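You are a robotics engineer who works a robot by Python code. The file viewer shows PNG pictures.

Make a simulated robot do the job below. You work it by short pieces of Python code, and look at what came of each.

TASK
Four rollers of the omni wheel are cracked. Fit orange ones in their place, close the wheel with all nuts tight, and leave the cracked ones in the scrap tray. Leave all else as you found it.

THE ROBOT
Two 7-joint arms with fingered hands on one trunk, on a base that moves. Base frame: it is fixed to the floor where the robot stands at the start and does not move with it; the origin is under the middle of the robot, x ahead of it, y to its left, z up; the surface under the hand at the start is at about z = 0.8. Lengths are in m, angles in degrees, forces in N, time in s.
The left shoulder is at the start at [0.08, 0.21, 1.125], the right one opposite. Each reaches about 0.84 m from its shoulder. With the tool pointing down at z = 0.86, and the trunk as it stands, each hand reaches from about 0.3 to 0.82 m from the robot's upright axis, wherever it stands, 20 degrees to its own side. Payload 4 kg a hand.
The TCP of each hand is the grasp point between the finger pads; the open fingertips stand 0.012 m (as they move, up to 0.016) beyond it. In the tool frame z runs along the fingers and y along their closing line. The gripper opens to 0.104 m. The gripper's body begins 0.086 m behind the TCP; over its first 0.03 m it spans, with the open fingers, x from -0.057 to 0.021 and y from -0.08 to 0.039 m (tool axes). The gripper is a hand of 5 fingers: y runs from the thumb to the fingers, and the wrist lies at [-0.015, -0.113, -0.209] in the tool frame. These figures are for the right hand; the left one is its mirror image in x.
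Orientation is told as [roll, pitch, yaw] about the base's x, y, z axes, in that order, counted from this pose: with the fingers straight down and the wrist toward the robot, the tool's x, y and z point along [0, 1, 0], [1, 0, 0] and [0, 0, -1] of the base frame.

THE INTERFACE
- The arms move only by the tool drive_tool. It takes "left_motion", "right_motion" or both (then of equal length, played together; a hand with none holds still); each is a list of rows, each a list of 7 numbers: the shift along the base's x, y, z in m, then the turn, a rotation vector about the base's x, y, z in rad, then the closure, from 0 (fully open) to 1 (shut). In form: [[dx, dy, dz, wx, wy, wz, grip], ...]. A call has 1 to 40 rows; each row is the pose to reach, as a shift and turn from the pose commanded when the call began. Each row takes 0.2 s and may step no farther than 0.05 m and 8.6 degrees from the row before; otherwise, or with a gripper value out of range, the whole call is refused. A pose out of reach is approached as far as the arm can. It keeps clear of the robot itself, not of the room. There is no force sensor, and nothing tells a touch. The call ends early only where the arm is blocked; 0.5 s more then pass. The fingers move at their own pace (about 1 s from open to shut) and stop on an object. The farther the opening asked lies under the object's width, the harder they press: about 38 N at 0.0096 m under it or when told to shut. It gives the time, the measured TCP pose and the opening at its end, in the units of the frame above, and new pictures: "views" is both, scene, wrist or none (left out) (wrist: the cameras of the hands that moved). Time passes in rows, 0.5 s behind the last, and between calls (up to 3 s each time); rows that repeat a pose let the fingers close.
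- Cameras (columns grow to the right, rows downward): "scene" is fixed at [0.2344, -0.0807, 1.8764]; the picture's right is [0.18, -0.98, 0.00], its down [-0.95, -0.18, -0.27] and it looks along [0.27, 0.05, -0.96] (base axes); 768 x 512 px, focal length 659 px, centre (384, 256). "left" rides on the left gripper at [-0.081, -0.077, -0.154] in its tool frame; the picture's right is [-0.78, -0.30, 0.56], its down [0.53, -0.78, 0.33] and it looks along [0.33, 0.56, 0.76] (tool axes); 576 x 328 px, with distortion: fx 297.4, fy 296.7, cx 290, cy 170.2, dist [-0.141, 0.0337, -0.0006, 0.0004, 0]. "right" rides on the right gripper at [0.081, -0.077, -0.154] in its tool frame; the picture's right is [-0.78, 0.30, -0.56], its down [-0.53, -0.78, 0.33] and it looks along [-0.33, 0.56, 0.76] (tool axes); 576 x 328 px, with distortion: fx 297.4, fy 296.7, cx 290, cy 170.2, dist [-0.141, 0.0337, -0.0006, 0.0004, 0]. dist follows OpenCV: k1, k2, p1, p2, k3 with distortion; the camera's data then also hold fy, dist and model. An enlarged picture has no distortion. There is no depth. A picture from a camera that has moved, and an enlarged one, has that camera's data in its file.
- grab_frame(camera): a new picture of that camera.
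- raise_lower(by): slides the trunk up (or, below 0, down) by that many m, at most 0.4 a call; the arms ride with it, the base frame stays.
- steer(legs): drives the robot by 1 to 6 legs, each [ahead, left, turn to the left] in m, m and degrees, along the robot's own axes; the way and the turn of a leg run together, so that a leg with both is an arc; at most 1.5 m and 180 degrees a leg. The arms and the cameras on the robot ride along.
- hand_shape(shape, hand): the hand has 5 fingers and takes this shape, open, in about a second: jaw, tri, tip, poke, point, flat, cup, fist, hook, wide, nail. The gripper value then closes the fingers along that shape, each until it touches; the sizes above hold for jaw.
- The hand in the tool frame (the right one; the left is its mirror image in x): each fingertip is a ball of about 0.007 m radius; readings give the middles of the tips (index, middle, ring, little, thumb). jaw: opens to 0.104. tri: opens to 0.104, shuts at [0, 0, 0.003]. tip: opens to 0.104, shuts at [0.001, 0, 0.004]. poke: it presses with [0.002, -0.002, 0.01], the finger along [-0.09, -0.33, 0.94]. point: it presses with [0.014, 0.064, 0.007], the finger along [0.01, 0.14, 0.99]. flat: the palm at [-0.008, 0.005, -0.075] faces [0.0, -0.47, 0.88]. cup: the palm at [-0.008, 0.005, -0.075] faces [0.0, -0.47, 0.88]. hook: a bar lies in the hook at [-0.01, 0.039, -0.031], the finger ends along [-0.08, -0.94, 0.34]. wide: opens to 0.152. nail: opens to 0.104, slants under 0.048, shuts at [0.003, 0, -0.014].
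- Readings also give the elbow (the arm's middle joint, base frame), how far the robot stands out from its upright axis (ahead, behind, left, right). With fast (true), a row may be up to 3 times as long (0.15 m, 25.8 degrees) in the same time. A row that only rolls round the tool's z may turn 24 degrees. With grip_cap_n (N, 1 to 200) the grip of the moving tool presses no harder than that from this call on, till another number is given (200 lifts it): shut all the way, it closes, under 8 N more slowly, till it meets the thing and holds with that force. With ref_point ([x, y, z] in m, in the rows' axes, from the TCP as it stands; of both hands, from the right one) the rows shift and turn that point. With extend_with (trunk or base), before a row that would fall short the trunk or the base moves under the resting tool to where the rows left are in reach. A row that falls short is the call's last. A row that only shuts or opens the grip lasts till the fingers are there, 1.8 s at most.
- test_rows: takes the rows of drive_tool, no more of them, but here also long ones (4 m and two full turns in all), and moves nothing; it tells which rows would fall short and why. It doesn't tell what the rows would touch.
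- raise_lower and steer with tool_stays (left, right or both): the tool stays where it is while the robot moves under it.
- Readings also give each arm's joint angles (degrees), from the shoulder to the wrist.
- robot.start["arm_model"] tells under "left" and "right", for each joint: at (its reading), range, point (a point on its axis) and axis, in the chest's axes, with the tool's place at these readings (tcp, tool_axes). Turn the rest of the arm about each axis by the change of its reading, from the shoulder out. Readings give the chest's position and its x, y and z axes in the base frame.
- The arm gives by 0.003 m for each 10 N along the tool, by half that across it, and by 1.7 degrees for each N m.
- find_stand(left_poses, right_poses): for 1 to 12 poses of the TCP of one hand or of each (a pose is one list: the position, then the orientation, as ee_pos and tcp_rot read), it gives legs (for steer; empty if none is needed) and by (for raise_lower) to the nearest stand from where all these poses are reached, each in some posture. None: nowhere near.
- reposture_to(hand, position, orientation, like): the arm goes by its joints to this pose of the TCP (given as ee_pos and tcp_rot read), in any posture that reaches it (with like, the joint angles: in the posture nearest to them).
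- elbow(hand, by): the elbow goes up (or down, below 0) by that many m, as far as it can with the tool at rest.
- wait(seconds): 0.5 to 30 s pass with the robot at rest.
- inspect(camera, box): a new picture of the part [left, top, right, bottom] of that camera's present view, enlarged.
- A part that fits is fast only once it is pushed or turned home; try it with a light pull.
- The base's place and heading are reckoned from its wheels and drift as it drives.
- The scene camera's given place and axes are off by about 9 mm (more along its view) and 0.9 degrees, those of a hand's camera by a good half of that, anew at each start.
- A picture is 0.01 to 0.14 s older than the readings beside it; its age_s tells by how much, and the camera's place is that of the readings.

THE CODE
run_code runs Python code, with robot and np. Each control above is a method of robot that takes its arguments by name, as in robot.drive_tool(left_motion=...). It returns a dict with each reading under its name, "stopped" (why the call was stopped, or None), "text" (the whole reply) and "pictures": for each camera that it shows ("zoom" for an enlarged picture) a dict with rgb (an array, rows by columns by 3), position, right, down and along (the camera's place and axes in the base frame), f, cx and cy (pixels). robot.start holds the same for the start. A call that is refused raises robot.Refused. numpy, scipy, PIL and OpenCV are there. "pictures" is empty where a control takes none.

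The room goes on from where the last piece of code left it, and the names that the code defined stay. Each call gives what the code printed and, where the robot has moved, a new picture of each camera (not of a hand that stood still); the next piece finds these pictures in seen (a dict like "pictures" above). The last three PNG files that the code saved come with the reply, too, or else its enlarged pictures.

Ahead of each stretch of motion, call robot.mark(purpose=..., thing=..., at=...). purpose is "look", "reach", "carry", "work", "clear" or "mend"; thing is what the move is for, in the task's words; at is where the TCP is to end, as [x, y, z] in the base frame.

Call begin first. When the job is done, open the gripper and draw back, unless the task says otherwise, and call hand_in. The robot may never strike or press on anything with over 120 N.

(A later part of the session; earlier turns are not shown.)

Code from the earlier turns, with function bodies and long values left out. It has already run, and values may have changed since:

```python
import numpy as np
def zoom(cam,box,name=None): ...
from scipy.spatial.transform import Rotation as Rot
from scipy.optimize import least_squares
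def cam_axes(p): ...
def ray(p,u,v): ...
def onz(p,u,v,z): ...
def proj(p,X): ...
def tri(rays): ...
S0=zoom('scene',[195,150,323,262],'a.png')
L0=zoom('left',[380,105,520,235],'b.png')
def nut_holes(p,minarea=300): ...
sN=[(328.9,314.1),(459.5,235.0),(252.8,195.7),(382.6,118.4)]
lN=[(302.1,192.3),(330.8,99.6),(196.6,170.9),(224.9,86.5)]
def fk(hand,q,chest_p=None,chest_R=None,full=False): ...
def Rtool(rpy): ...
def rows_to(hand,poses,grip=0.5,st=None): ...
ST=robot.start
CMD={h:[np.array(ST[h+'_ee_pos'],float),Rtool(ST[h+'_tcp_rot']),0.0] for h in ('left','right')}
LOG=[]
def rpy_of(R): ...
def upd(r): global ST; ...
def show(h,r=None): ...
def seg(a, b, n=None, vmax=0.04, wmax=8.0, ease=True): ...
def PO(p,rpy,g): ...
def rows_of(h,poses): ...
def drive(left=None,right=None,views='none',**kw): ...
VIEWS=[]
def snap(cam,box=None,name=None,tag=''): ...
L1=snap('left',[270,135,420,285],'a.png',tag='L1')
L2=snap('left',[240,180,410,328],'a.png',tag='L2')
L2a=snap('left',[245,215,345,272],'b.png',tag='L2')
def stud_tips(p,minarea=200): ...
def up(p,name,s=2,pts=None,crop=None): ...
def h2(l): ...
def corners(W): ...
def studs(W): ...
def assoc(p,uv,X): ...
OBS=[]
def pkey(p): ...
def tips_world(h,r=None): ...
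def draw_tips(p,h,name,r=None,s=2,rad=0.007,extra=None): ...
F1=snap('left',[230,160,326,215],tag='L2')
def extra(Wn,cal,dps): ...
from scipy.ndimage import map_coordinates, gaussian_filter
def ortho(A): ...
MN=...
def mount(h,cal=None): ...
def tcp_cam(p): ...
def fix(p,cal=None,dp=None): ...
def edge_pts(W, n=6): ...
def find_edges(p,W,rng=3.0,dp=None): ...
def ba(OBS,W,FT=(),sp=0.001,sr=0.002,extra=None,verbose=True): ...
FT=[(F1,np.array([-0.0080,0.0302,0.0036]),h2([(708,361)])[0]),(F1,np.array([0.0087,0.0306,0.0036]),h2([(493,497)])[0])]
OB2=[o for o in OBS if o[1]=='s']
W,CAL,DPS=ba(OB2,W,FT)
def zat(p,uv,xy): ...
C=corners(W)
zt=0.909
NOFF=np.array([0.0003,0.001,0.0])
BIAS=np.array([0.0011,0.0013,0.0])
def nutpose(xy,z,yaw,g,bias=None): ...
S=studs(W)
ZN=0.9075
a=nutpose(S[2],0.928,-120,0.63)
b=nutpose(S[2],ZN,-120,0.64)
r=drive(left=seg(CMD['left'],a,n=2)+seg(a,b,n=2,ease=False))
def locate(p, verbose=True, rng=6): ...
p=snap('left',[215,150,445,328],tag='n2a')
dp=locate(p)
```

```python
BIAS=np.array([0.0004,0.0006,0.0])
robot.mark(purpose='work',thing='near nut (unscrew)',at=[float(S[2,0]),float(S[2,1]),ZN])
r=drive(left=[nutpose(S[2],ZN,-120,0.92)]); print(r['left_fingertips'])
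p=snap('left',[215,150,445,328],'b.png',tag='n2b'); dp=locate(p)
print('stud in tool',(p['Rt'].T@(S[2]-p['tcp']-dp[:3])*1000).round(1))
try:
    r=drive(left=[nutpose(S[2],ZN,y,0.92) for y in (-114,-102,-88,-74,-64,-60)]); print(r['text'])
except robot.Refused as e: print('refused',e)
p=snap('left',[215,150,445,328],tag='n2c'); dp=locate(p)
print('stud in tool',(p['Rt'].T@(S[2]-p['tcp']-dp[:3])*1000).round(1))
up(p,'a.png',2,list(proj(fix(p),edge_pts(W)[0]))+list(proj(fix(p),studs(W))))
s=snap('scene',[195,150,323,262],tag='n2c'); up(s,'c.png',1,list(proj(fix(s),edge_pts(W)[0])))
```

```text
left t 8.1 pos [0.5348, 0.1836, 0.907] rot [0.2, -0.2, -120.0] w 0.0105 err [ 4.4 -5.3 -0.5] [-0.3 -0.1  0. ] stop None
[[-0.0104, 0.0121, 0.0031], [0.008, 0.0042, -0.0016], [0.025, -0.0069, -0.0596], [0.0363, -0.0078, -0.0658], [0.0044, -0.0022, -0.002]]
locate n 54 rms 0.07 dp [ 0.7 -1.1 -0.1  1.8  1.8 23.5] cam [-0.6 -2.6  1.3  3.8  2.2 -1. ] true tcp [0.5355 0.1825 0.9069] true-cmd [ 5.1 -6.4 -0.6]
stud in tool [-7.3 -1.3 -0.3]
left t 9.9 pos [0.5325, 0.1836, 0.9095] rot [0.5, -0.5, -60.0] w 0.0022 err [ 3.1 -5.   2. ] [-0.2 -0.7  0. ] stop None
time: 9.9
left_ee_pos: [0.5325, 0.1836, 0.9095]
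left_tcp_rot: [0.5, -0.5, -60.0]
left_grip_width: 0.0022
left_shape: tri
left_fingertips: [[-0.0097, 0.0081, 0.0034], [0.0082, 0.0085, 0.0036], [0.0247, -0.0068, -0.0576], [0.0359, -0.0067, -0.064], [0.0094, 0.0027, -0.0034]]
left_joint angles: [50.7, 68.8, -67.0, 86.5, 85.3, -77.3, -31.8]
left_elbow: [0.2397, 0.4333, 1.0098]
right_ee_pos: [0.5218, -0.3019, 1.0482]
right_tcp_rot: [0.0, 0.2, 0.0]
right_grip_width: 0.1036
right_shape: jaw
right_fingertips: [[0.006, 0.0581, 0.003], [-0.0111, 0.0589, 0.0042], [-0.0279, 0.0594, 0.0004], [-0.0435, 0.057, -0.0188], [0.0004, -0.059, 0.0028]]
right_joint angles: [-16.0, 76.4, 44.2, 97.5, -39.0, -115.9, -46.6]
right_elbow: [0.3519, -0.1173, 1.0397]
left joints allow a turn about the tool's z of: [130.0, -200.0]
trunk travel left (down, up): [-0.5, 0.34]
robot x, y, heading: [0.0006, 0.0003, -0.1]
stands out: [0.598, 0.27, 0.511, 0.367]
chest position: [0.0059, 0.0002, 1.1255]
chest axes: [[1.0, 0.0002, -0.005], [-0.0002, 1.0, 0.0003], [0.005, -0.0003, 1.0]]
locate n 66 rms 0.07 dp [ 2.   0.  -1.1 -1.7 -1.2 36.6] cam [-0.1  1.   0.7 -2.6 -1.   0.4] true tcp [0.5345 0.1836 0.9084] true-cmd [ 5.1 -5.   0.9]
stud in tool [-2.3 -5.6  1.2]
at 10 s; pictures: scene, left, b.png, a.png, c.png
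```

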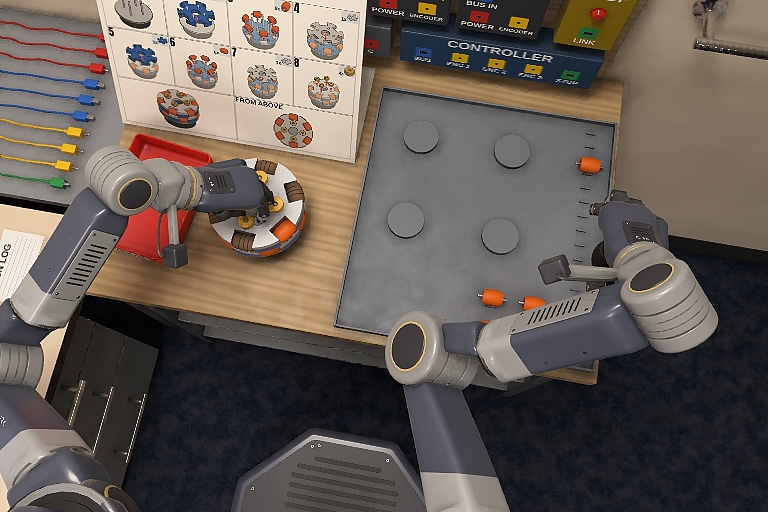

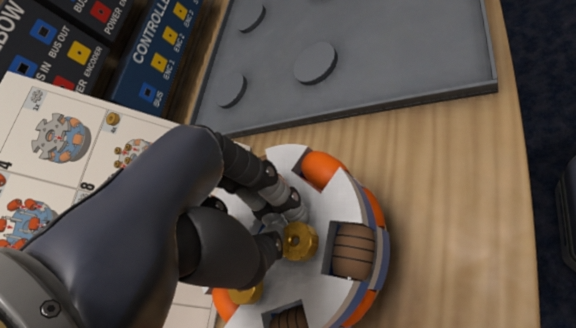

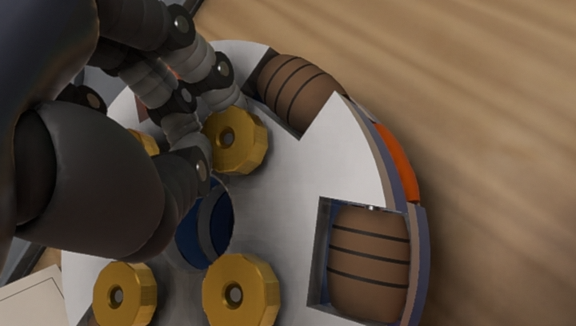

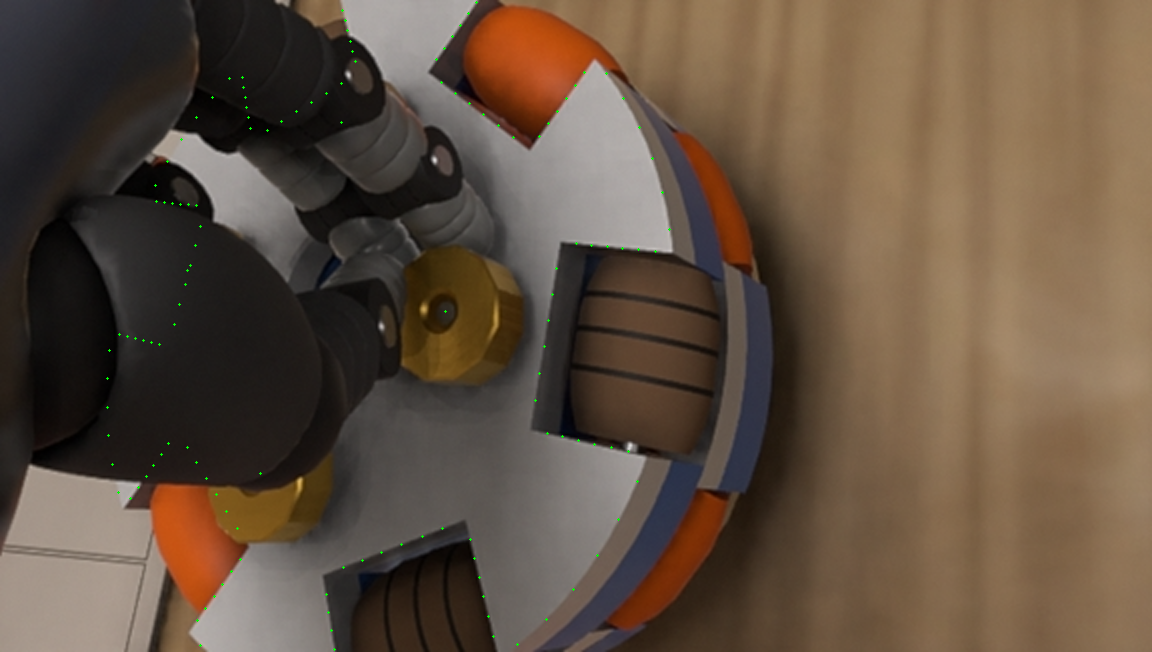

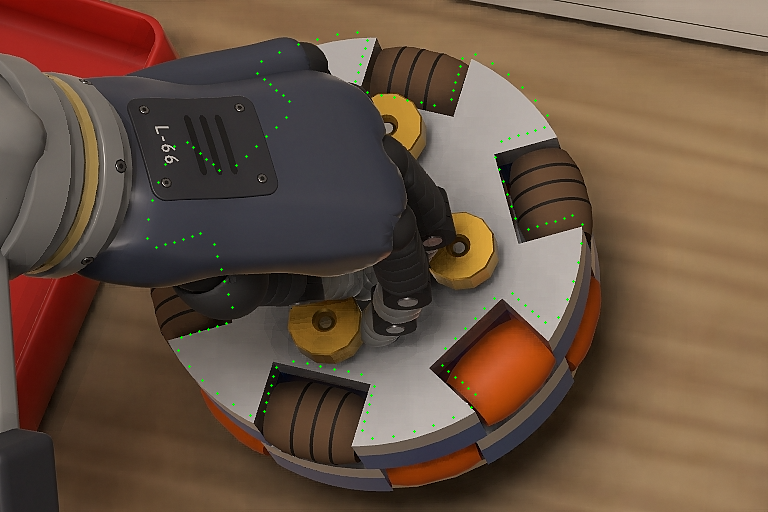

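```python
p1=snap('left',[250,190,346,270],tag='n2c'); draw_tips(p1,'left','a.png')
s1=snap('scene',[200,165,328,250],tag='n2c'); draw_tips(s1,'left','b.png',s=2)
pb=[v for v in VIEWS if v['tag']=='n2b'][0]; up(pb,'c.png',4,None,(120,40,330,200))
for l in LOG[-3:]: print(l['left_fingertips'],l['left_joint angles'])
```

```text
[[-0.0082, 0.0263, 0.0032], [0.0091, 0.0261, 0.0027], [0.0249, -0.0065, -0.0551], [0.0372, -0.0073, -0.0608], [0.0001, -0.0265, 0.0026]] [30.8, 77.3, -64.4, 51.9, 101.5, -107.7, -94.7]
[[-0.0104, 0.0121, 0.0031], [0.008, 0.0042, -0.0016], [0.025, -0.0069, -0.0596], [0.0363, -0.0078, -0.0658], [0.0044, -0.0022, -0.002]] [30.5, 77.3, -64.3, 52.0, 101.6, -107.2, -94.5]
[[-0.0097, 0.0081, 0.0034], [0.0082, 0.0085, 0.0036], [0.0247, -0.0068, -0.0576], [0.0359, -0.0067, -0.064], [0.0094, 0.0027, -0.0034]] [50.7, 68.8, -67.0, 86.5, 85.3, -77.3, -31.8]
at 10 s; pictures: a.png, b.png, c.png
```

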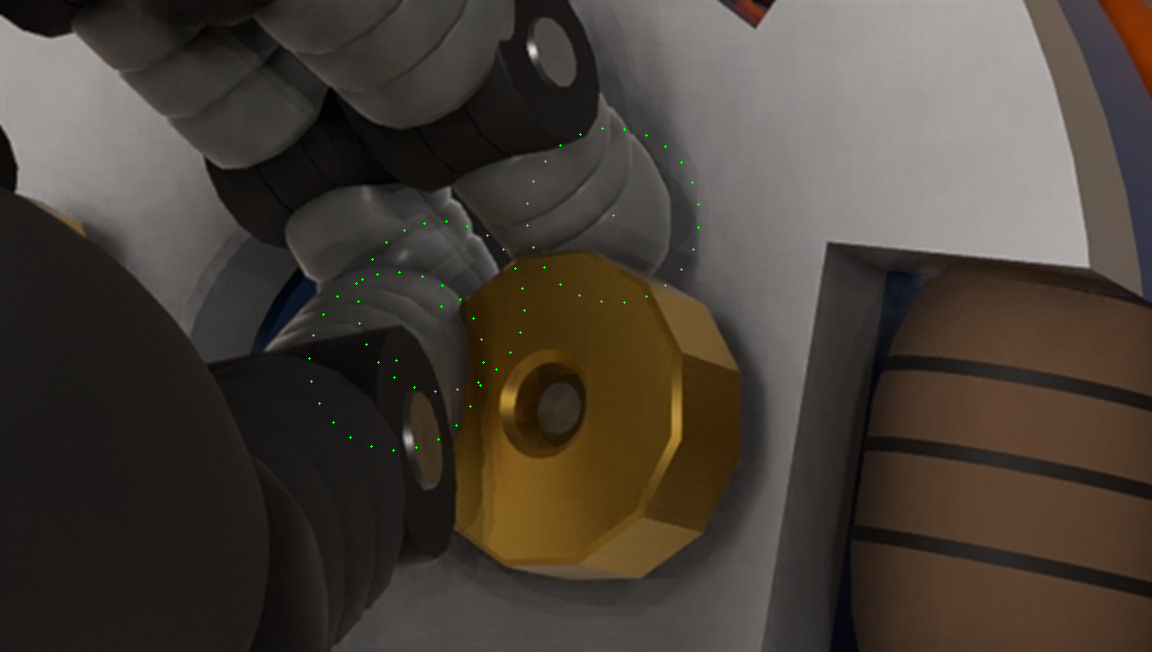

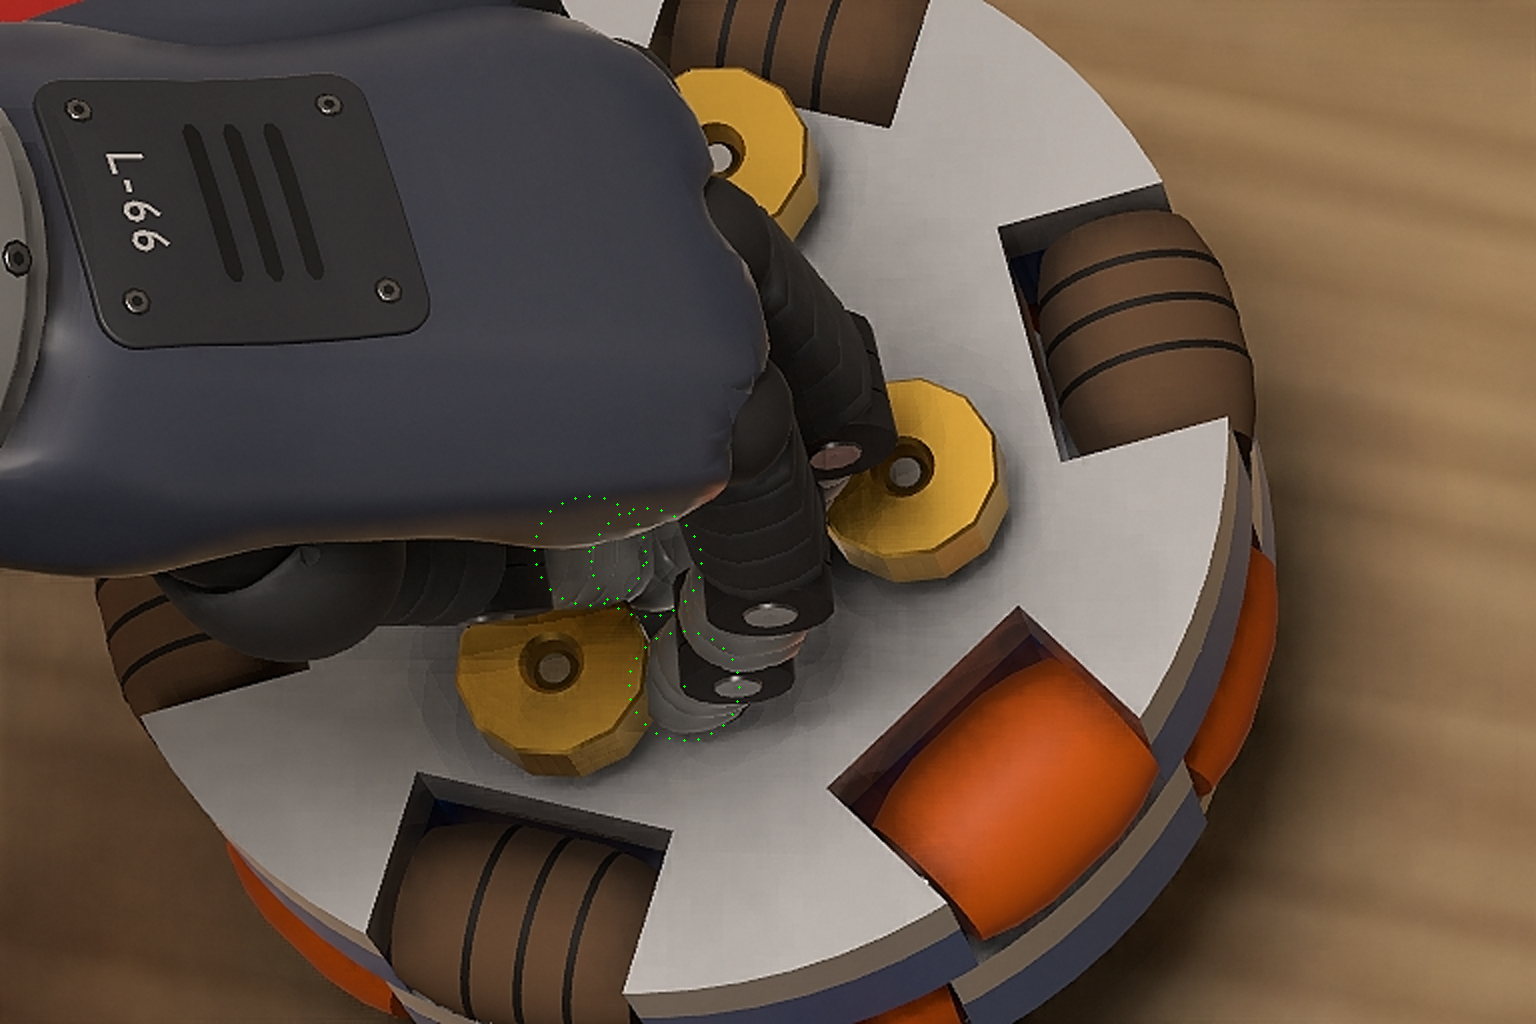

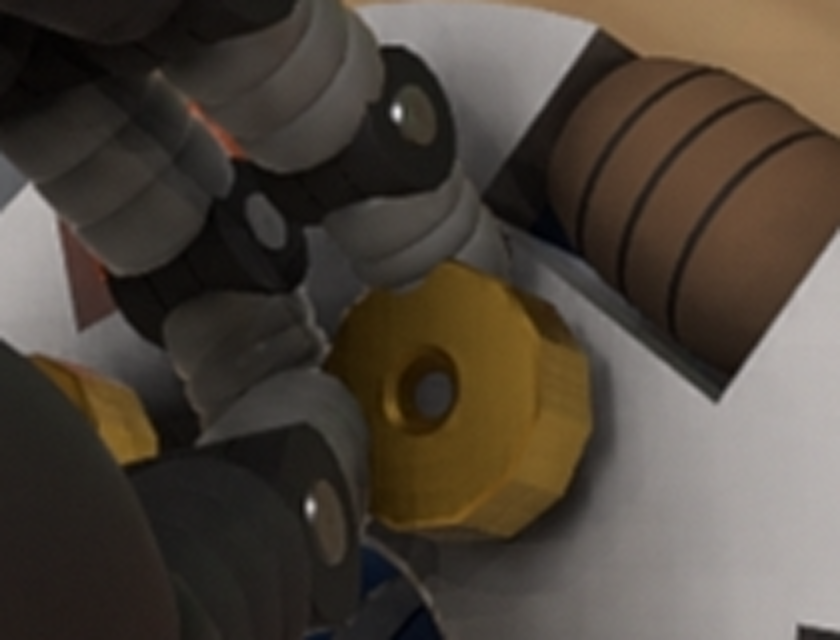

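```python
def wheel_from_scene(s,rngs=(14,8,4,2.5),verbose=True):
    Wn=dict(W)
    for rg in rngs:
        idx,pts,ns=find_edges(s,Wn,rg); q=fix(s)
        def mk(x):
            w=dict(Wn); w['cx'],w['cy']=x[0],x[1]; w['ths']=W['ths']+x[2]-W['th']; w['th']=x[2]; return w
        sol=least_squares(lambda x:((proj(q,edge_pts(mk(x))[0][idx])-pts)*ns).sum(1),[Wn['cx'],Wn['cy'],Wn['th']],loss='soft_l1',f_scale=0.5,x_scale=[.001,.001,.02]); Wn=mk(sol.x)
    if verbose: print('wheel n',len(idx),'med',np.median(abs(sol.fun)).round(2),round(Wn['cx'],4),round(Wn['cy'],4),round(np.degrees(Wn['th']),2))
    return Wn
W0=dict(W); Wn=wheel_from_scene(s); Sn=studs(Wn); print(Sn[2])
robot.mark(purpose='mend',thing='near nut (open the slipped grip)',at=[float(Sn[2,0]),float(Sn[2,1]),ZN])
r=drive(left=[nutpose(Sn[2],ZN+0.001,-60,0.62)]); print(r['left_fingertips'])
s=snap('scene',[195,150,323,262],tag='n2d'); W=Wn; W=wheel_from_scene(s); S=studs(W); print(S)
p=snap('left',[215,150,445,328],tag='n2d'); dp=locate(p)
print('stud in tool',(p['Rt'].T@(S[2]-p['tcp']-dp[:3])*1000).round(1))
up(p,'a.png',2,list(proj(fix(p),edge_pts(W)[0]))+list(proj(fix(p),studs(W))))
up(s,'b.png',1,list(proj(fix(s),edge_pts(W)[0])))
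p1=snap('left',[235,180,345,290],tag='n2d'); draw_tips(p1,'left','c.png')
```

```text
wheel n 99 med 0.14 0.5638 0.1859 -3.73
[0.52757228 0.18832907 0.90716176]
left t 10.6 pos [0.5245, 0.1907, 0.9103] rot [0.2, -0.4, -59.8] w 0.0298 err [-2.7  1.1  1.8] [-0.2 -0.4  0.2] stop None
[[-0.0092, 0.0253, 0.0041], [0.0092, 0.0208, 0.0024], [0.0256, -0.0064, -0.0559], [0.036, -0.0077, -0.0625], [0.0032, -0.0273, 0.0032]]
wheel n 89 med 0.15 0.5638 0.1859 -3.74
[[0.59996892 0.18354967 0.90716176]
 [0.5661598  0.22213175 0.90716176]
 [0.52757773 0.18832263 0.90716176]
 [0.56138685 0.14974055 0.90716176]]
locate n 48 rms 0.13 dp [ -1.4  -0.3  -0.6   0.2 -13.   -0.4] cam [-1.1 -0.1  0.9  1.3 -1.7  1.6] true tcp [0.5231 0.1904 0.9097] true-cmd [-4.1  0.7  1.2]
stud in tool [2.8 4.  2.6]
at 11 s; pictures: scene, right, left, a.png, b.png, c.png
```

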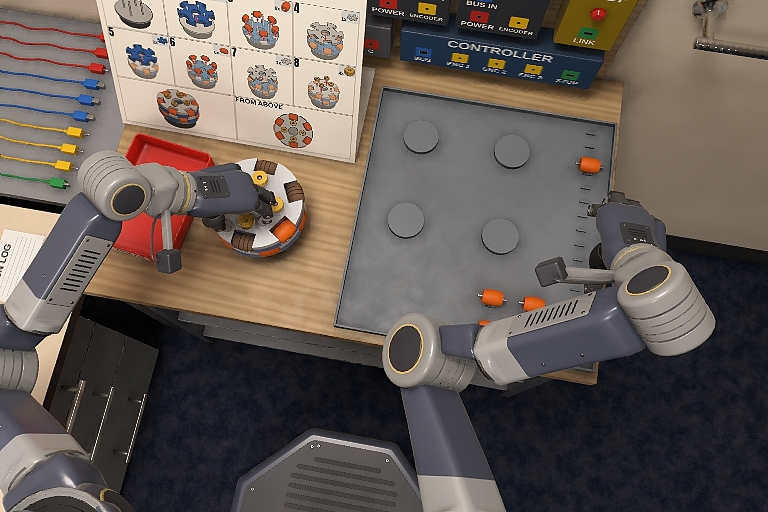

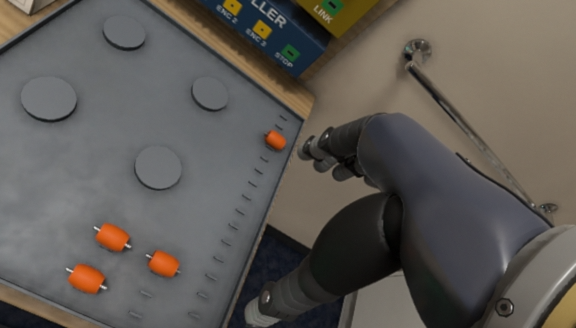

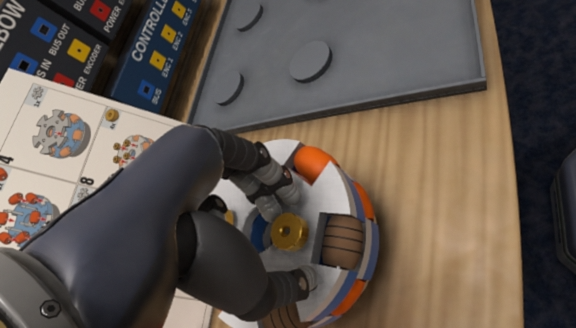

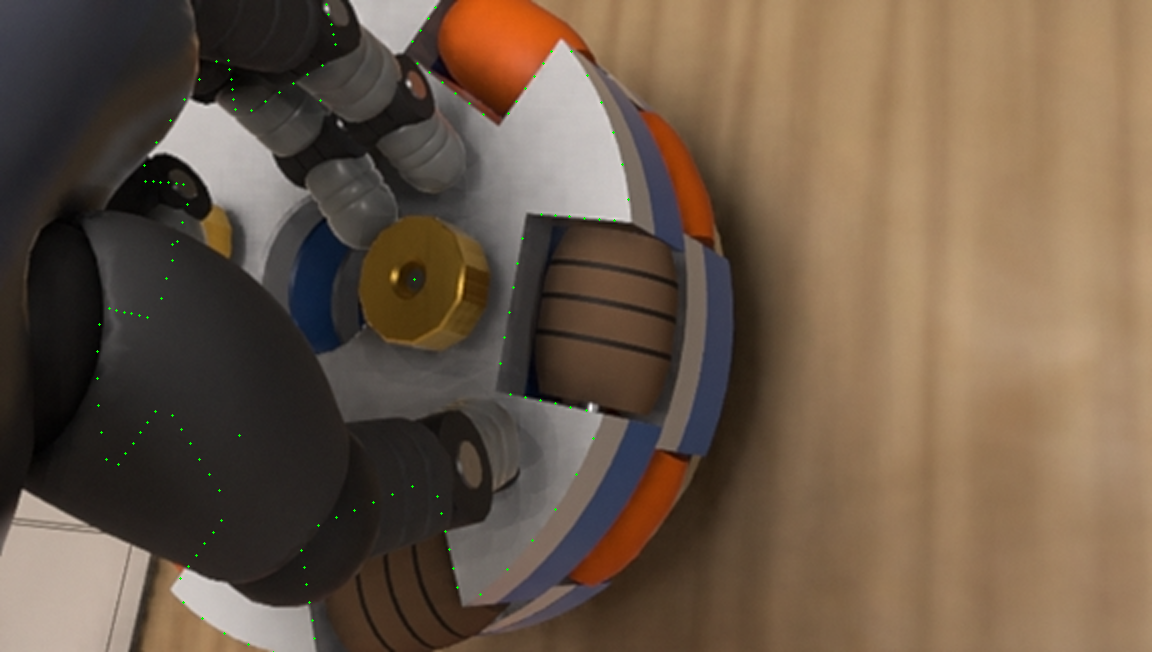

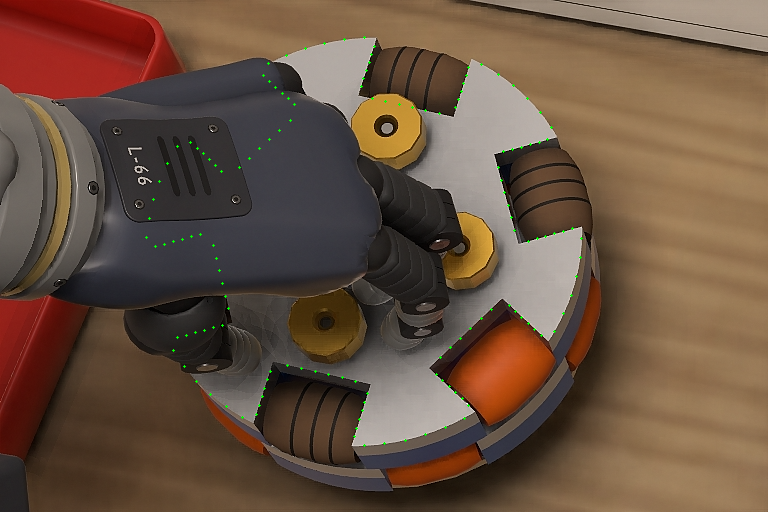

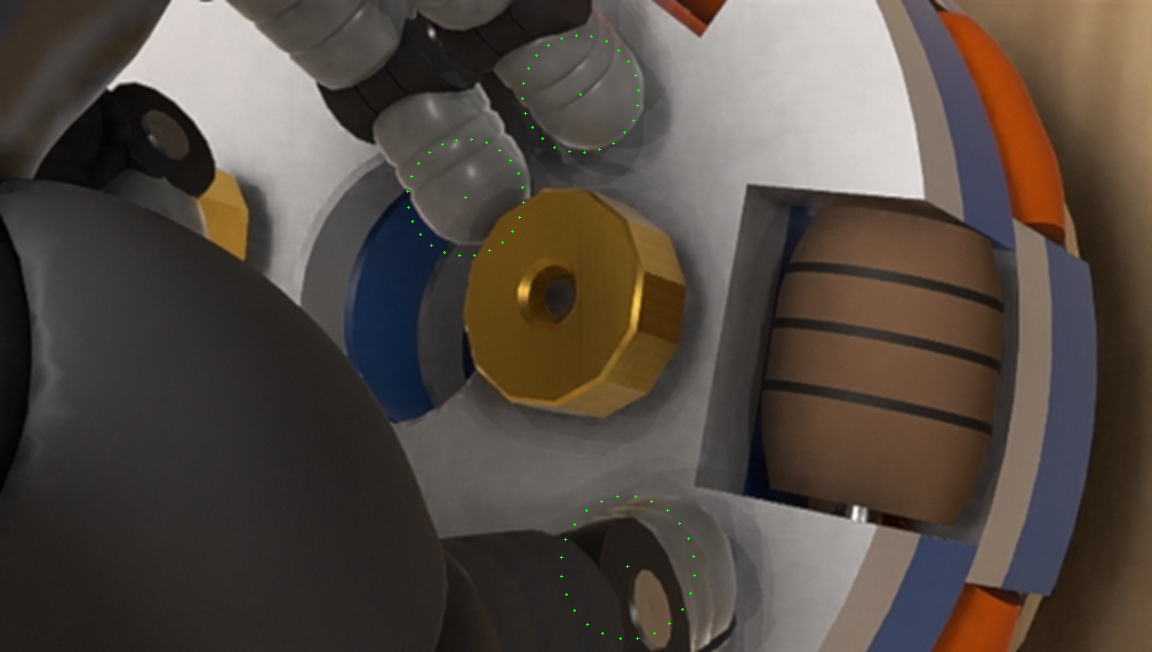

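```python
r=robot.inspect(camera='left',box=[215,150,445,328]); print(r.keys()); print(r['text'])
p=dict(r['pictures']['zoom']); p['cam']='left'; print(tcp_cam(p)[0], CMD['left'][0], VIEWS[-1]['tcp'], tcp_cam(VIEWS[-1])[0])
r=robot.grab_frame(camera='left'); print(r.keys())
s=snap('scene',[222,195,272,240],'a.png',tag='n2e')
```

```text
dict_keys(['stopped', 'text', '1.69 times; it has an f, cx and cy of its own', 'pictures'])
1.69 times; it has an f, cx and cy of its own
[0.52344507 0.19060981 0.91117913] [0.52721247 0.1896451  0.9085    ] [0.5245 0.1907 0.9103] [0.52344507 0.19060981 0.91117913]
dict_keys(['stopped', 'text', 'taken', 'pictures'])
at 11 s; pictures: a.png
```

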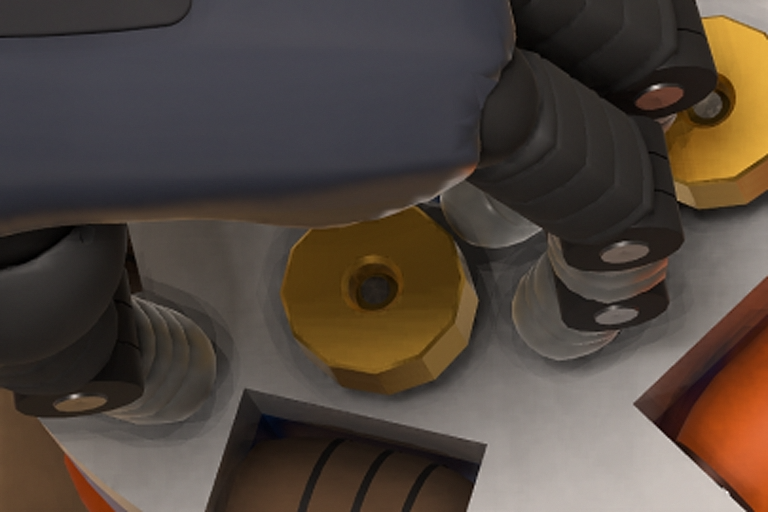

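```python
for l in LOG: print(l['time'],l['chest position'],l['chest axes'][2],l['chest axes'][0][1],l['robot x, y, heading'],l['right_ee_pos'],l['left_ee_pos'],(fk('left',l['left_joint angles'],l['chest position'],np.array(l['chest axes']).T)[0]-l['left_ee_pos']).round(4))
zt=0.9092
for uv in [(282,296),(288,255),(311,229),(413,207),(446,233),(463,272),(457,317),(426,356),(380,375),(334,367),(298,338)]:
    X=onz(fix(s),*uv,zt); d=X[:2]-S[2,:2]; print(np.round(np.linalg.norm(d),4),np.round(np.degrees(np.arctan2(d[1],d[0]))%30),end='; ')
print(zat(s,(372,284),S[2,:2]))
```

```text
0.9 [0.0042, 0.0018, 1.1244] [0.0029, 0.0013, 1.0] 0.0 [0.0005, 0.0002, -0.1] [0.5851, -0.0834, 1.0988] [0.4839, 0.3117, 1.1263] [-0.0027 -0.0017  0.0012]
3.6 [0.0035, 0.0005, 1.1242] [0.003, 0.0007, 1.0] 0.0 [0.0005, 0.0002, -0.1] [0.5207, -0.3016, 1.0486] [0.5132, 0.2335, 1.0317] [-0.0025 -0.0015  0.0016]
5.9 [0.0038, 0.0002, 1.1244] [0.0032, 0.0004, 1.0] 0.0 [0.0005, 0.0002, -0.1] [0.5206, -0.3019, 1.0486] [0.527, 0.194, 0.9547] [-0.0037 -0.0026  0.0027]
7.0 [0.0037, 0.0007, 1.1262] [0.0033, 0.0005, 1.0] 0.0 [0.0005, 0.0002, -0.1] [0.5207, -0.3018, 1.0485] [0.5304, 0.1884, 0.908] [-0.0025 -0.001   0.0022]
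8.1 [0.0064, -0.0008, 1.1265] [0.0055, -0.0002, 1.0] -0.001 [0.0008, 0.0002, -0.2] [0.5221, -0.3025, 1.047] [0.5348, 0.1836, 0.907] [-0.003  -0.0021  0.0031]
9.9 [0.0059, 0.0002, 1.1255] [0.005, -0.0003, 1.0] 0.0002 [0.0006, 0.0003, -0.1] [0.5218, -0.3019, 1.0482] [0.5325, 0.1836, 0.9095] [-0.0015  0.001   0.0019]
10.6 [0.002, 0.0026, 1.1258] [0.002, 0.0021, 1.0] 0.0015 [0.0002, 0.0004, -0.0] [0.5196, -0.2988, 1.0508] [0.5245, 0.1907, 0.9103] [-0.0028 -0.0003  0.0021]
0.0123 18.0; 0.0124 20.0; 0.0118 28.0; 0.012 16.0; 0.012 17.0; 0.0123 18.0; 0.0127 18.0; 0.013 17.0; 0.0132 18.0; 0.0127 19.0; 0.0124 19.0; (np.float64(0.9092), np.float64(0.0001))
at 11 s; pictures: none, as the robot has not moved
```

```python
ZN=0.9062
robot.mark(purpose='mend',thing='near nut (grip again, gently)',at=[float(S[2,0]),float(S[2,1]),ZN])
r=drive(left=[nutpose(S[2],ZN,-60,0.66),nutpose(S[2],ZN,-60,0.70),nutpose(S[2],ZN,-60,1.0)],grip_cap_n=10); print(r['left_fingertips'],r['chest position'])
def check(tag,k,name='a.png',scene=True):
    global W,S
    if scene:
        s=snap('scene',[195,150,323,262],tag=tag); Wn=wheel_from_scene(s,(5,3,2))
    p=snap('left',[215,150,445,328],tag=tag); dp=locate(p)
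    print('stud in tool',(p['Rt'].T@(S[k]-p['tcp']-dp[:3])*1000).round(1))
    p1=snap('left',[235,185,345,285],tag=tag); draw_tips(p1,'left',name,extra=S[k:k+1])
    return p1
p1=check('n2f',2)
```

```text
left t 12.5 pos [0.524, 0.1891, 0.909] rot [0.1, -0.2, -59.8] w 0.0241 err [-3.2 -0.5  2.8] [-0.1 -0.2  0.2] stop None
[[-0.0097, 0.0147, 0.0028], [0.0092, 0.0171, 0.0021], [0.0246, -0.005, -0.0651], [0.0365, -0.0062, -0.0712], [-0.0015, -0.0172, 0.0016]] [0.0033, 0.0013, 1.1248]
wheel n 90 med 0.14 0.5638 0.1859 -3.73
locate n 61 rms 0.08 dp [-0.3 -0.6 -0.4  1.6 -0.1 -0.1] cam [-0.2 -1.   0.4  1.   0.5 -2.4] true tcp [0.5237 0.1885 0.9086] true-cmd [-3.5 -1.1  2.4]
stud in tool [3.2 2.1 1.4]
at 13 s; pictures: scene, left, a.png
```

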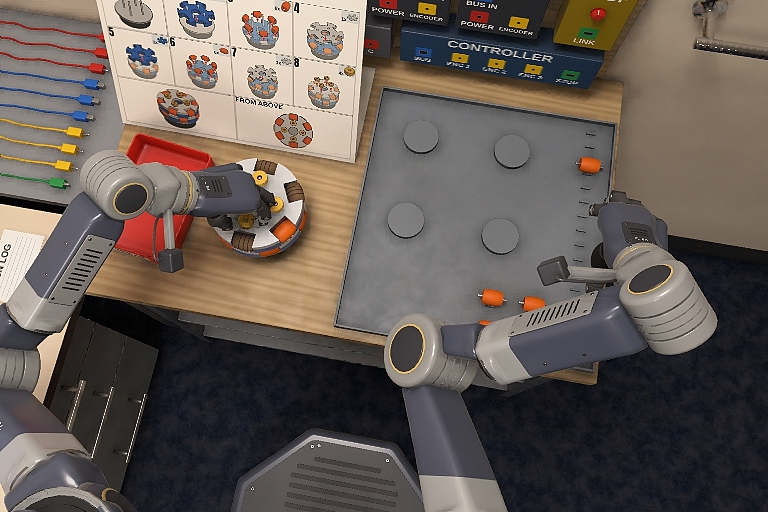

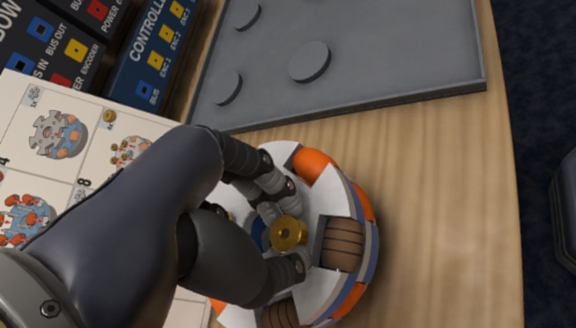

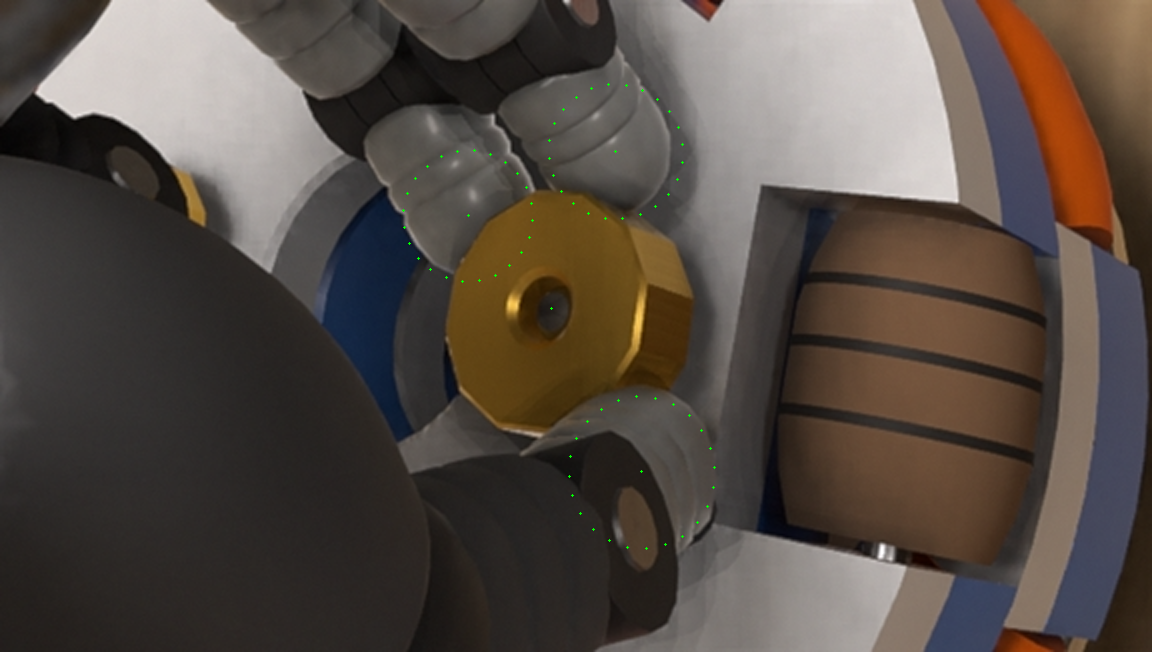

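```python
def gpose(xy,z,yaw,g,off,bias):
    R=Rtool((0,0,yaw)); return [np.array([xy[0],xy[1],z])-R@np.array([off[0],off[1],0])+np.array(bias),R,g]
def yaws(a,b,step=15):
    n=int(np.ceil(abs(b-a)/step))+1; w=np.ones(n); w[0]=w[-1]=.5; return a+(b-a)*np.cumsum(w)/w.sum()
off=(0.0022,0.0015)
print(gpose(S[2],ZN,-60,1,off,(0.0028,0.0006,0))[0],CMD['left'][0])
robot.mark(purpose='work',thing='near nut (unscrew)',at=[float(S[2,0]),float(S[2,1]),ZN])
r=drive(left=[gpose(S[2],ZN,y,1,off,(0.0028,0.0006,0)) for y in yaws(-60,30)]); print(r['left_fingertips'],r['chest position'],r['left_joint angles'])
p1=check('n2g',2)
```

```text
[0.52772247 0.18912167 0.9062    ] [0.52721792 0.18963865 0.9062    ]
left t 14.4 pos [0.5268, 0.1839, 0.9081] rot [-0.2, -0.1, 30.0] w 0.0228 err [-3.4 -2.4  1.9] [-0.1 -0.2 -0. ] stop None
[[-0.0081, 0.0128, 0.0029], [0.009, 0.0183, 0.0031], [0.0246, -0.005, -0.0651], [0.0365, -0.0062, -0.0712], [-0.0012, -0.016, 0.0029]] [0.0024, -0.0003, 1.1232] [36.6, 68.7, -73.0, 102.4, 32.6, -105.2, 77.1]
wheel n 65 med 0.11 0.5638 0.1859 -3.75
locate n 50 rms 0.08 dp [ 1.7 -2.3 -0.4  1.  -1.8  0.4] cam [ 1.2  1.   0.2  2.4 -2.4  1.7] true tcp [0.5285 0.1816 0.9077] true-cmd [-1.7 -4.7  1.5]
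stud in tool [6.2 2.6 0.5]
at 14 s; pictures: scene, left, a.png
```

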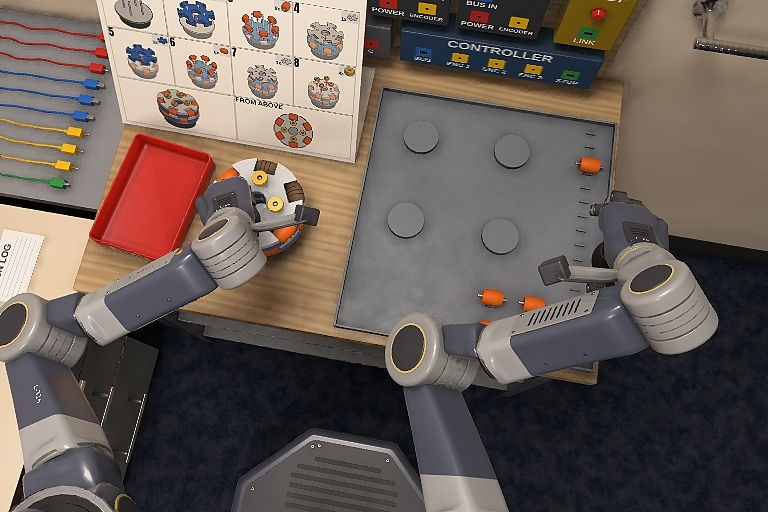

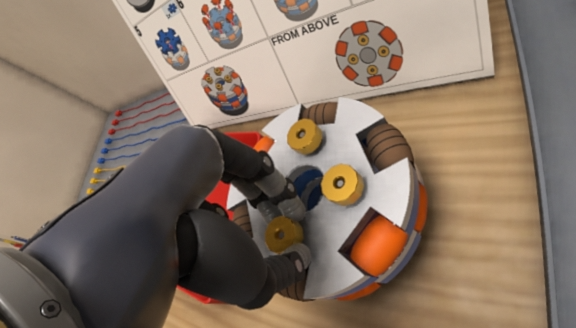

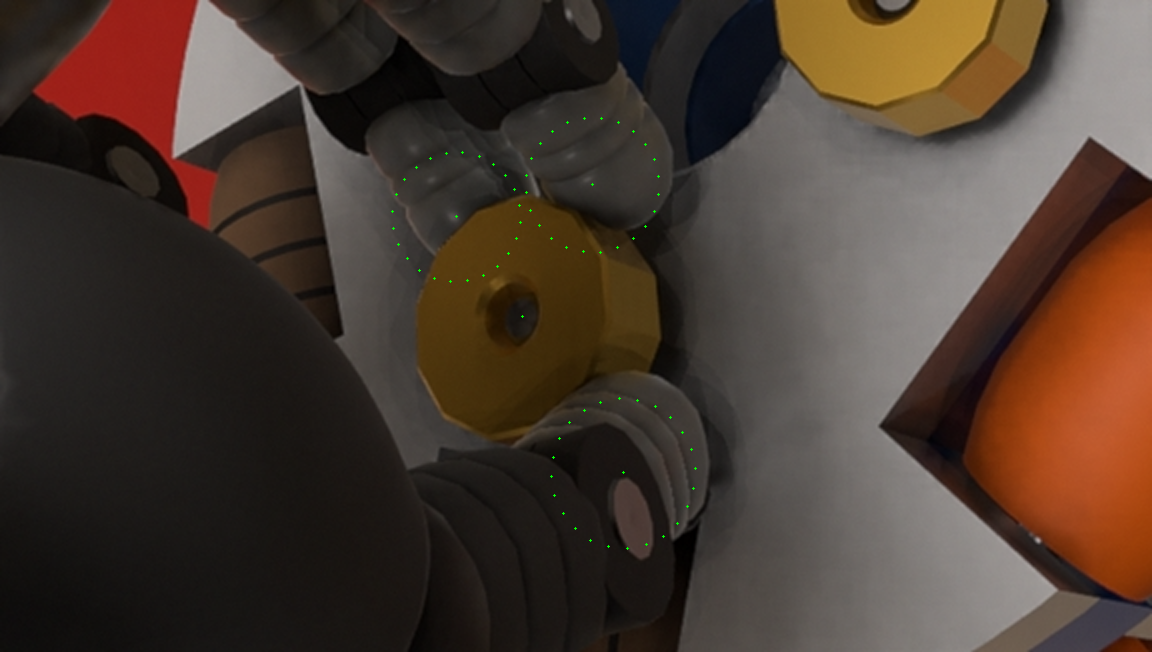

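```python
EP={0:(W0['cx'],W0['cy'],W0['th']),1:(W['cx'],W['cy'],W['th'])}
def Wep(Wn,e):
    w=dict(Wn); w['cx'],w['cy'],w['th']=Wn['cx%d'%e],Wn['cy%d'%e],Wn['th%d'%e]; w['ths']=w['th']; return w
def ba2(OBS,FT=(),sp=0.0009,sr=0.0018,verbose=True):
    eps=sorted({o['ep'] for o in OBS}); Wp={k:W[k] for k in ('z','Rp','hw','ri','rs','zs')}
    for e in eps: Wp['cx%d'%e],Wp['cy%d'%e],Wp['th%d'%e]=EP[e]
    wk=list(Wp); kv={pkey(VIEWS[o['vid']]):VIEWS[o['vid']] for o in OBS if VIEWS[o['vid']]['cam']!='scene'}; keys=list(kv); dcam={}
    for k,p in kv.items():
        P,R=tcp_cam(p); dcam[k]=np.r_[P-p['tcp'],Rot.from_matrix(R@p['Rt'].T).as_rotvec()]
    def unpack(x):
        Wn=dict(zip(wk,x[:len(wk)])); i=len(wk); cal={c:x[i+6*j:i+6*j+6] for j,c in enumerate(('left','right','scene'))}; i+=18
        return Wn,cal,{k:x[i+6*j:i+6*j+6] for j,k in enumerate(keys)}
    def res(x,det=False):
        Wn,cal,dps=unpack(x); out=[]; M={e:{'s':studs(Wep(Wn,e)),'e':edge_pts(Wep(Wn,e))[0]} for e in eps}
        for o in OBS:
            p=VIEWS[o['vid']]; q=fix(p,cal,dps.get(pkey(p)) if p['cam']!='scene' else None)
            e=proj(q,M[o['ep']][o['kind']][o['idx']])-o['uv']
            if o['kind']=='e': e=(e*o['ns']).sum(1)
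            out.append((e/o['sg']).ravel())
            if det: print(o['vid'],o['kind'],len(o['idx']),np.median(abs(e)).round(2),end=' | ')
        for p,t,uv,sg in FT:
            tm,Am=mount(p['cam'],cal); c=Am.T@(t-tm); e=(np.array([c[0],c[1]])/c[2]*p['f']+[p['cx'],p['cy']]-uv)/(p['f']/c[2]); out.append(e/sg)
            if det: print('ft',(e*1000).round(1),end=' ')
        for c,s1,s2 in (('left',.003,.005),('right',.003,.005),('scene',.007,.009)): out+= [cal[c][:3]/s1,cal[c][3:]/s2]
        for k in keys: out+=[dps[k][:3]/sp,dps[k][3:]/sr,(dps[k]-dcam[k])[:3]/sp,(dps[k]-dcam[k])[3:]/sr]
        return np.concatenate(out)
    x0=np.concatenate([[Wp[k] for k in wk],CAL['left'],CAL['right'],CAL['scene']]+[DPS.get(k,dcam[k]/2) for k in keys])
    s=least_squares(res,x0,loss='soft_l1',f_scale=2,x_scale=0.001,max_nfev=40)
    Wn,cal,dps=unpack(s.x)
    if verbose:
        res(s.x,True); print()
        sd=np.sqrt(np.diag(np.linalg.pinv(s.jac.T@s.jac)))
        print({k:(round(float(Wn[k]),4),round(float(sd[i]),4)) for i,k in enumerate(wk)})
        for j,c in enumerate(cal): print(c,(cal[c]*1000).round(1),(sd[len(wk)+6*j:len(wk)+6*j+6]*1000).round(1))
        for k in keys: print(k[0],np.array(k[1:]),round(rpy_of(kv[k]['Rt'])[2]),(dps[k]*1000).round(1),'cam',(dcam[k]*1000).round(1))
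    return Wn,cal,dps
OB=[dict(vid=o[0],kind=o[1],idx=o[2],uv=o[3],sg=o[4],ns=o[5] if len(o)>5 else None,ep=0) for o in OB2]
def add_edges(p,ep,Wm=None):
    idx,pts,ns=find_edges(p,Wm or W,2.0); OB.append(dict(vid=p['id'],kind='e',idx=idx,uv=pts,sg=0.6,ns=ns,ep=ep))
def byt(tag,cam='left',i=0): return [v for v in VIEWS if v['tag']==tag and v['cam']==cam][i]
add_edges(byt('n2a'),0,W0); add_edges(byt('n2f'),1); add_edges(byt('n2g'),1); add_edges(byt('n2d','scene'),1); add_edges(byt('n2g','scene'),1)
pw=snap('left',[220,90,440,310],'a.png',tag='n2g'); add_edges(pw,1)
FT2=[(p,t,uv,0.0006) for p,t,uv in FT]
Wn,cal,dps=ba2(OB,FT2)
Wn,cal,dps=ba2(OB,[])
up(byt('n2g',i=1),'b.png',4,None,(190,80,350,240)); up(byt('n2f',i=1),'c.png',4,None,(190,80,350,240))
```

```text
0 s 4 0.42 | 1 s 4 0.05 | 4 s 4 0.15 | 10 s 3 0.07 | 12 s 2 0.48 | 0 e 139 0.11 | 1 e 136 0.13 | 4 e 130 0.11 | 10 e 72 0.09 | 17 e 53 0.1 | 28 e 61 0.13 | 31 e 50 0.11 | 23 e 89 0.1 | 30 e 65 0.09 | 33 e 89 0.12 | ft [-0.1  0.2] ft [-0.1 -0.1] 
{'z': (0.8966, 0.0009), 'Rp': (0.0748, 0.0002), 'hw': (0.0172, 0.0001), 'ri': (0.0503, 0.0002), 'rs': (0.0361, 0.0001), 'zs': (0.9095, 0.0009), 'cx0': (0.5647, 0.0004), 'cy0': (0.187, 0.0004), 'th0': (-0.027, 0.0041), 'cx1': (0.5625, 0.0004), 'cy1': (0.1867, 0.0004), 'th1': (-0.0639, 0.0041)}
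left [  0.3  -5.7  -3.7   3.2  -1.3 -11.3] [0.5 0.6 0.8 2.5 1.5 3.2]
right [ 0. -0.  0.  0. -0.  0.] [3. 3. 3. 5. 5. 5.]
scene [-1.3  2.1 10.   3.3  0.8 12.4] [2.  1.6 2.9 1.2 1.7 3.9]
left [0.4842 0.3116 1.1261] 0 [ 0.  -0.3  0.1 -1.2 -0.8  0.2] cam [-0.2 -1.9  0.1 -1.8 -0.6  0.2]
left [0.5132 0.2335 1.0317] -50 [ 0.4 -0.1  0.   0.3 -0.4 -1.6] cam [ 0.8 -0.1  0.8  0.6 -0.2 -1.6]
left [0.527  0.194  0.9547] -110 [-1.6 -0.8  0.8  1.1 -0.   0.8] cam [-2.3 -1.   0.6  1.3 -0.4  1.4]
left [0.5304 0.1884 0.908 ] -120 [-0.2  0.2  0.4  0.  -0.2  1.3] cam [ 0.1  0.1  1.3  1.  -0.7  1.1]
left [0.524  0.1891 0.909 ] -60 [ 0.  -0.1  0.2  1.2  0.2 -0.1] cam [-0.2 -1.   0.4  1.   0.5 -2.4]
left [0.5268 0.1839 0.9081] 30 [ 0.9 -0.3  0.2  0.8 -1.4  0.1] cam [ 1.2  1.   0.2  2.4 -2.4  1.7]
0 s 4 0.42 | 1 s 4 0.05 | 4 s 4 0.15 | 10 s 3 0.07 | 12 s 2 0.48 | 0 e 139 0.11 | 1 e 136 0.13 | 4 e 130 0.11 | 10 e 72 0.09 | 17 e 53 0.1 | 28 e 61 0.13 | 31 e 50 0.11 | 23 e 89 0.1 | 30 e 65 0.09 | 33 e 89 0.12 | 
{'z': (0.8941, 0.0033), 'Rp': (0.0748, 0.0002), 'hw': (0.0172, 0.0001), 'ri': (0.0503, 0.0002), 'rs': (0.0361, 0.0001), 'zs': (0.9069, 0.0033), 'cx0': (0.5647, 0.0004), 'cy0': (0.1869, 0.0005), 'th0': (-0.0274, 0.0043), 'cx1': (0.5625, 0.0004), 'cy1': (0.1866, 0.0004), 'th1': (-0.0642, 0.0043)}
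left [  1.7  -4.8  -1.9   3.4  -1.2 -11. ] [1.8 1.2 2.4 2.6 1.6 3.3]
right [ 0. -0.  0.  0. -0.  0.] [3. 3. 3. 5. 5. 5.]
scene [-1.3  2.9 12.   3.3  0.9 12.8] [2.  1.8 3.8 1.2 1.7 4.2]
left [0.4842 0.3116 1.1261] 0 [ 0.  -0.2  0.1 -1.1 -0.8  0.2] cam [-0.2 -1.9  0.1 -1.8 -0.6  0.2]
left [0.5132 0.2335 1.0317] -50 [ 0.4 -0.1  0.   0.3 -0.4 -1.6] cam [ 0.8 -0.1  0.8  0.6 -0.2 -1.6]
left [0.527  0.194  0.9547] -110 [-1.5 -0.9  0.8  1.1 -0.   0.8] cam [-2.3 -1.   0.6  1.3 -0.4  1.4]
left [0.5304 0.1884 0.908 ] -120 [-0.1  0.1  0.4  0.  -0.2  1.3] cam [ 0.1  0.1  1.3  1.  -0.7  1.1]
left [0.524  0.1891 0.909 ] -60 [ 0.  -0.1  0.2  1.2  0.2 -0.1] cam [-0.2 -1.   0.4  1.   0.5 -2.4]
left [0.5268 0.1839 0.9081] 30 [ 0.8 -0.3  0.2  0.8 -1.4  0.1] cam [ 1.2  1.   0.2  2.4 -2.4  1.7]
at 14 s; pictures: a.png, b.png, c.png
```

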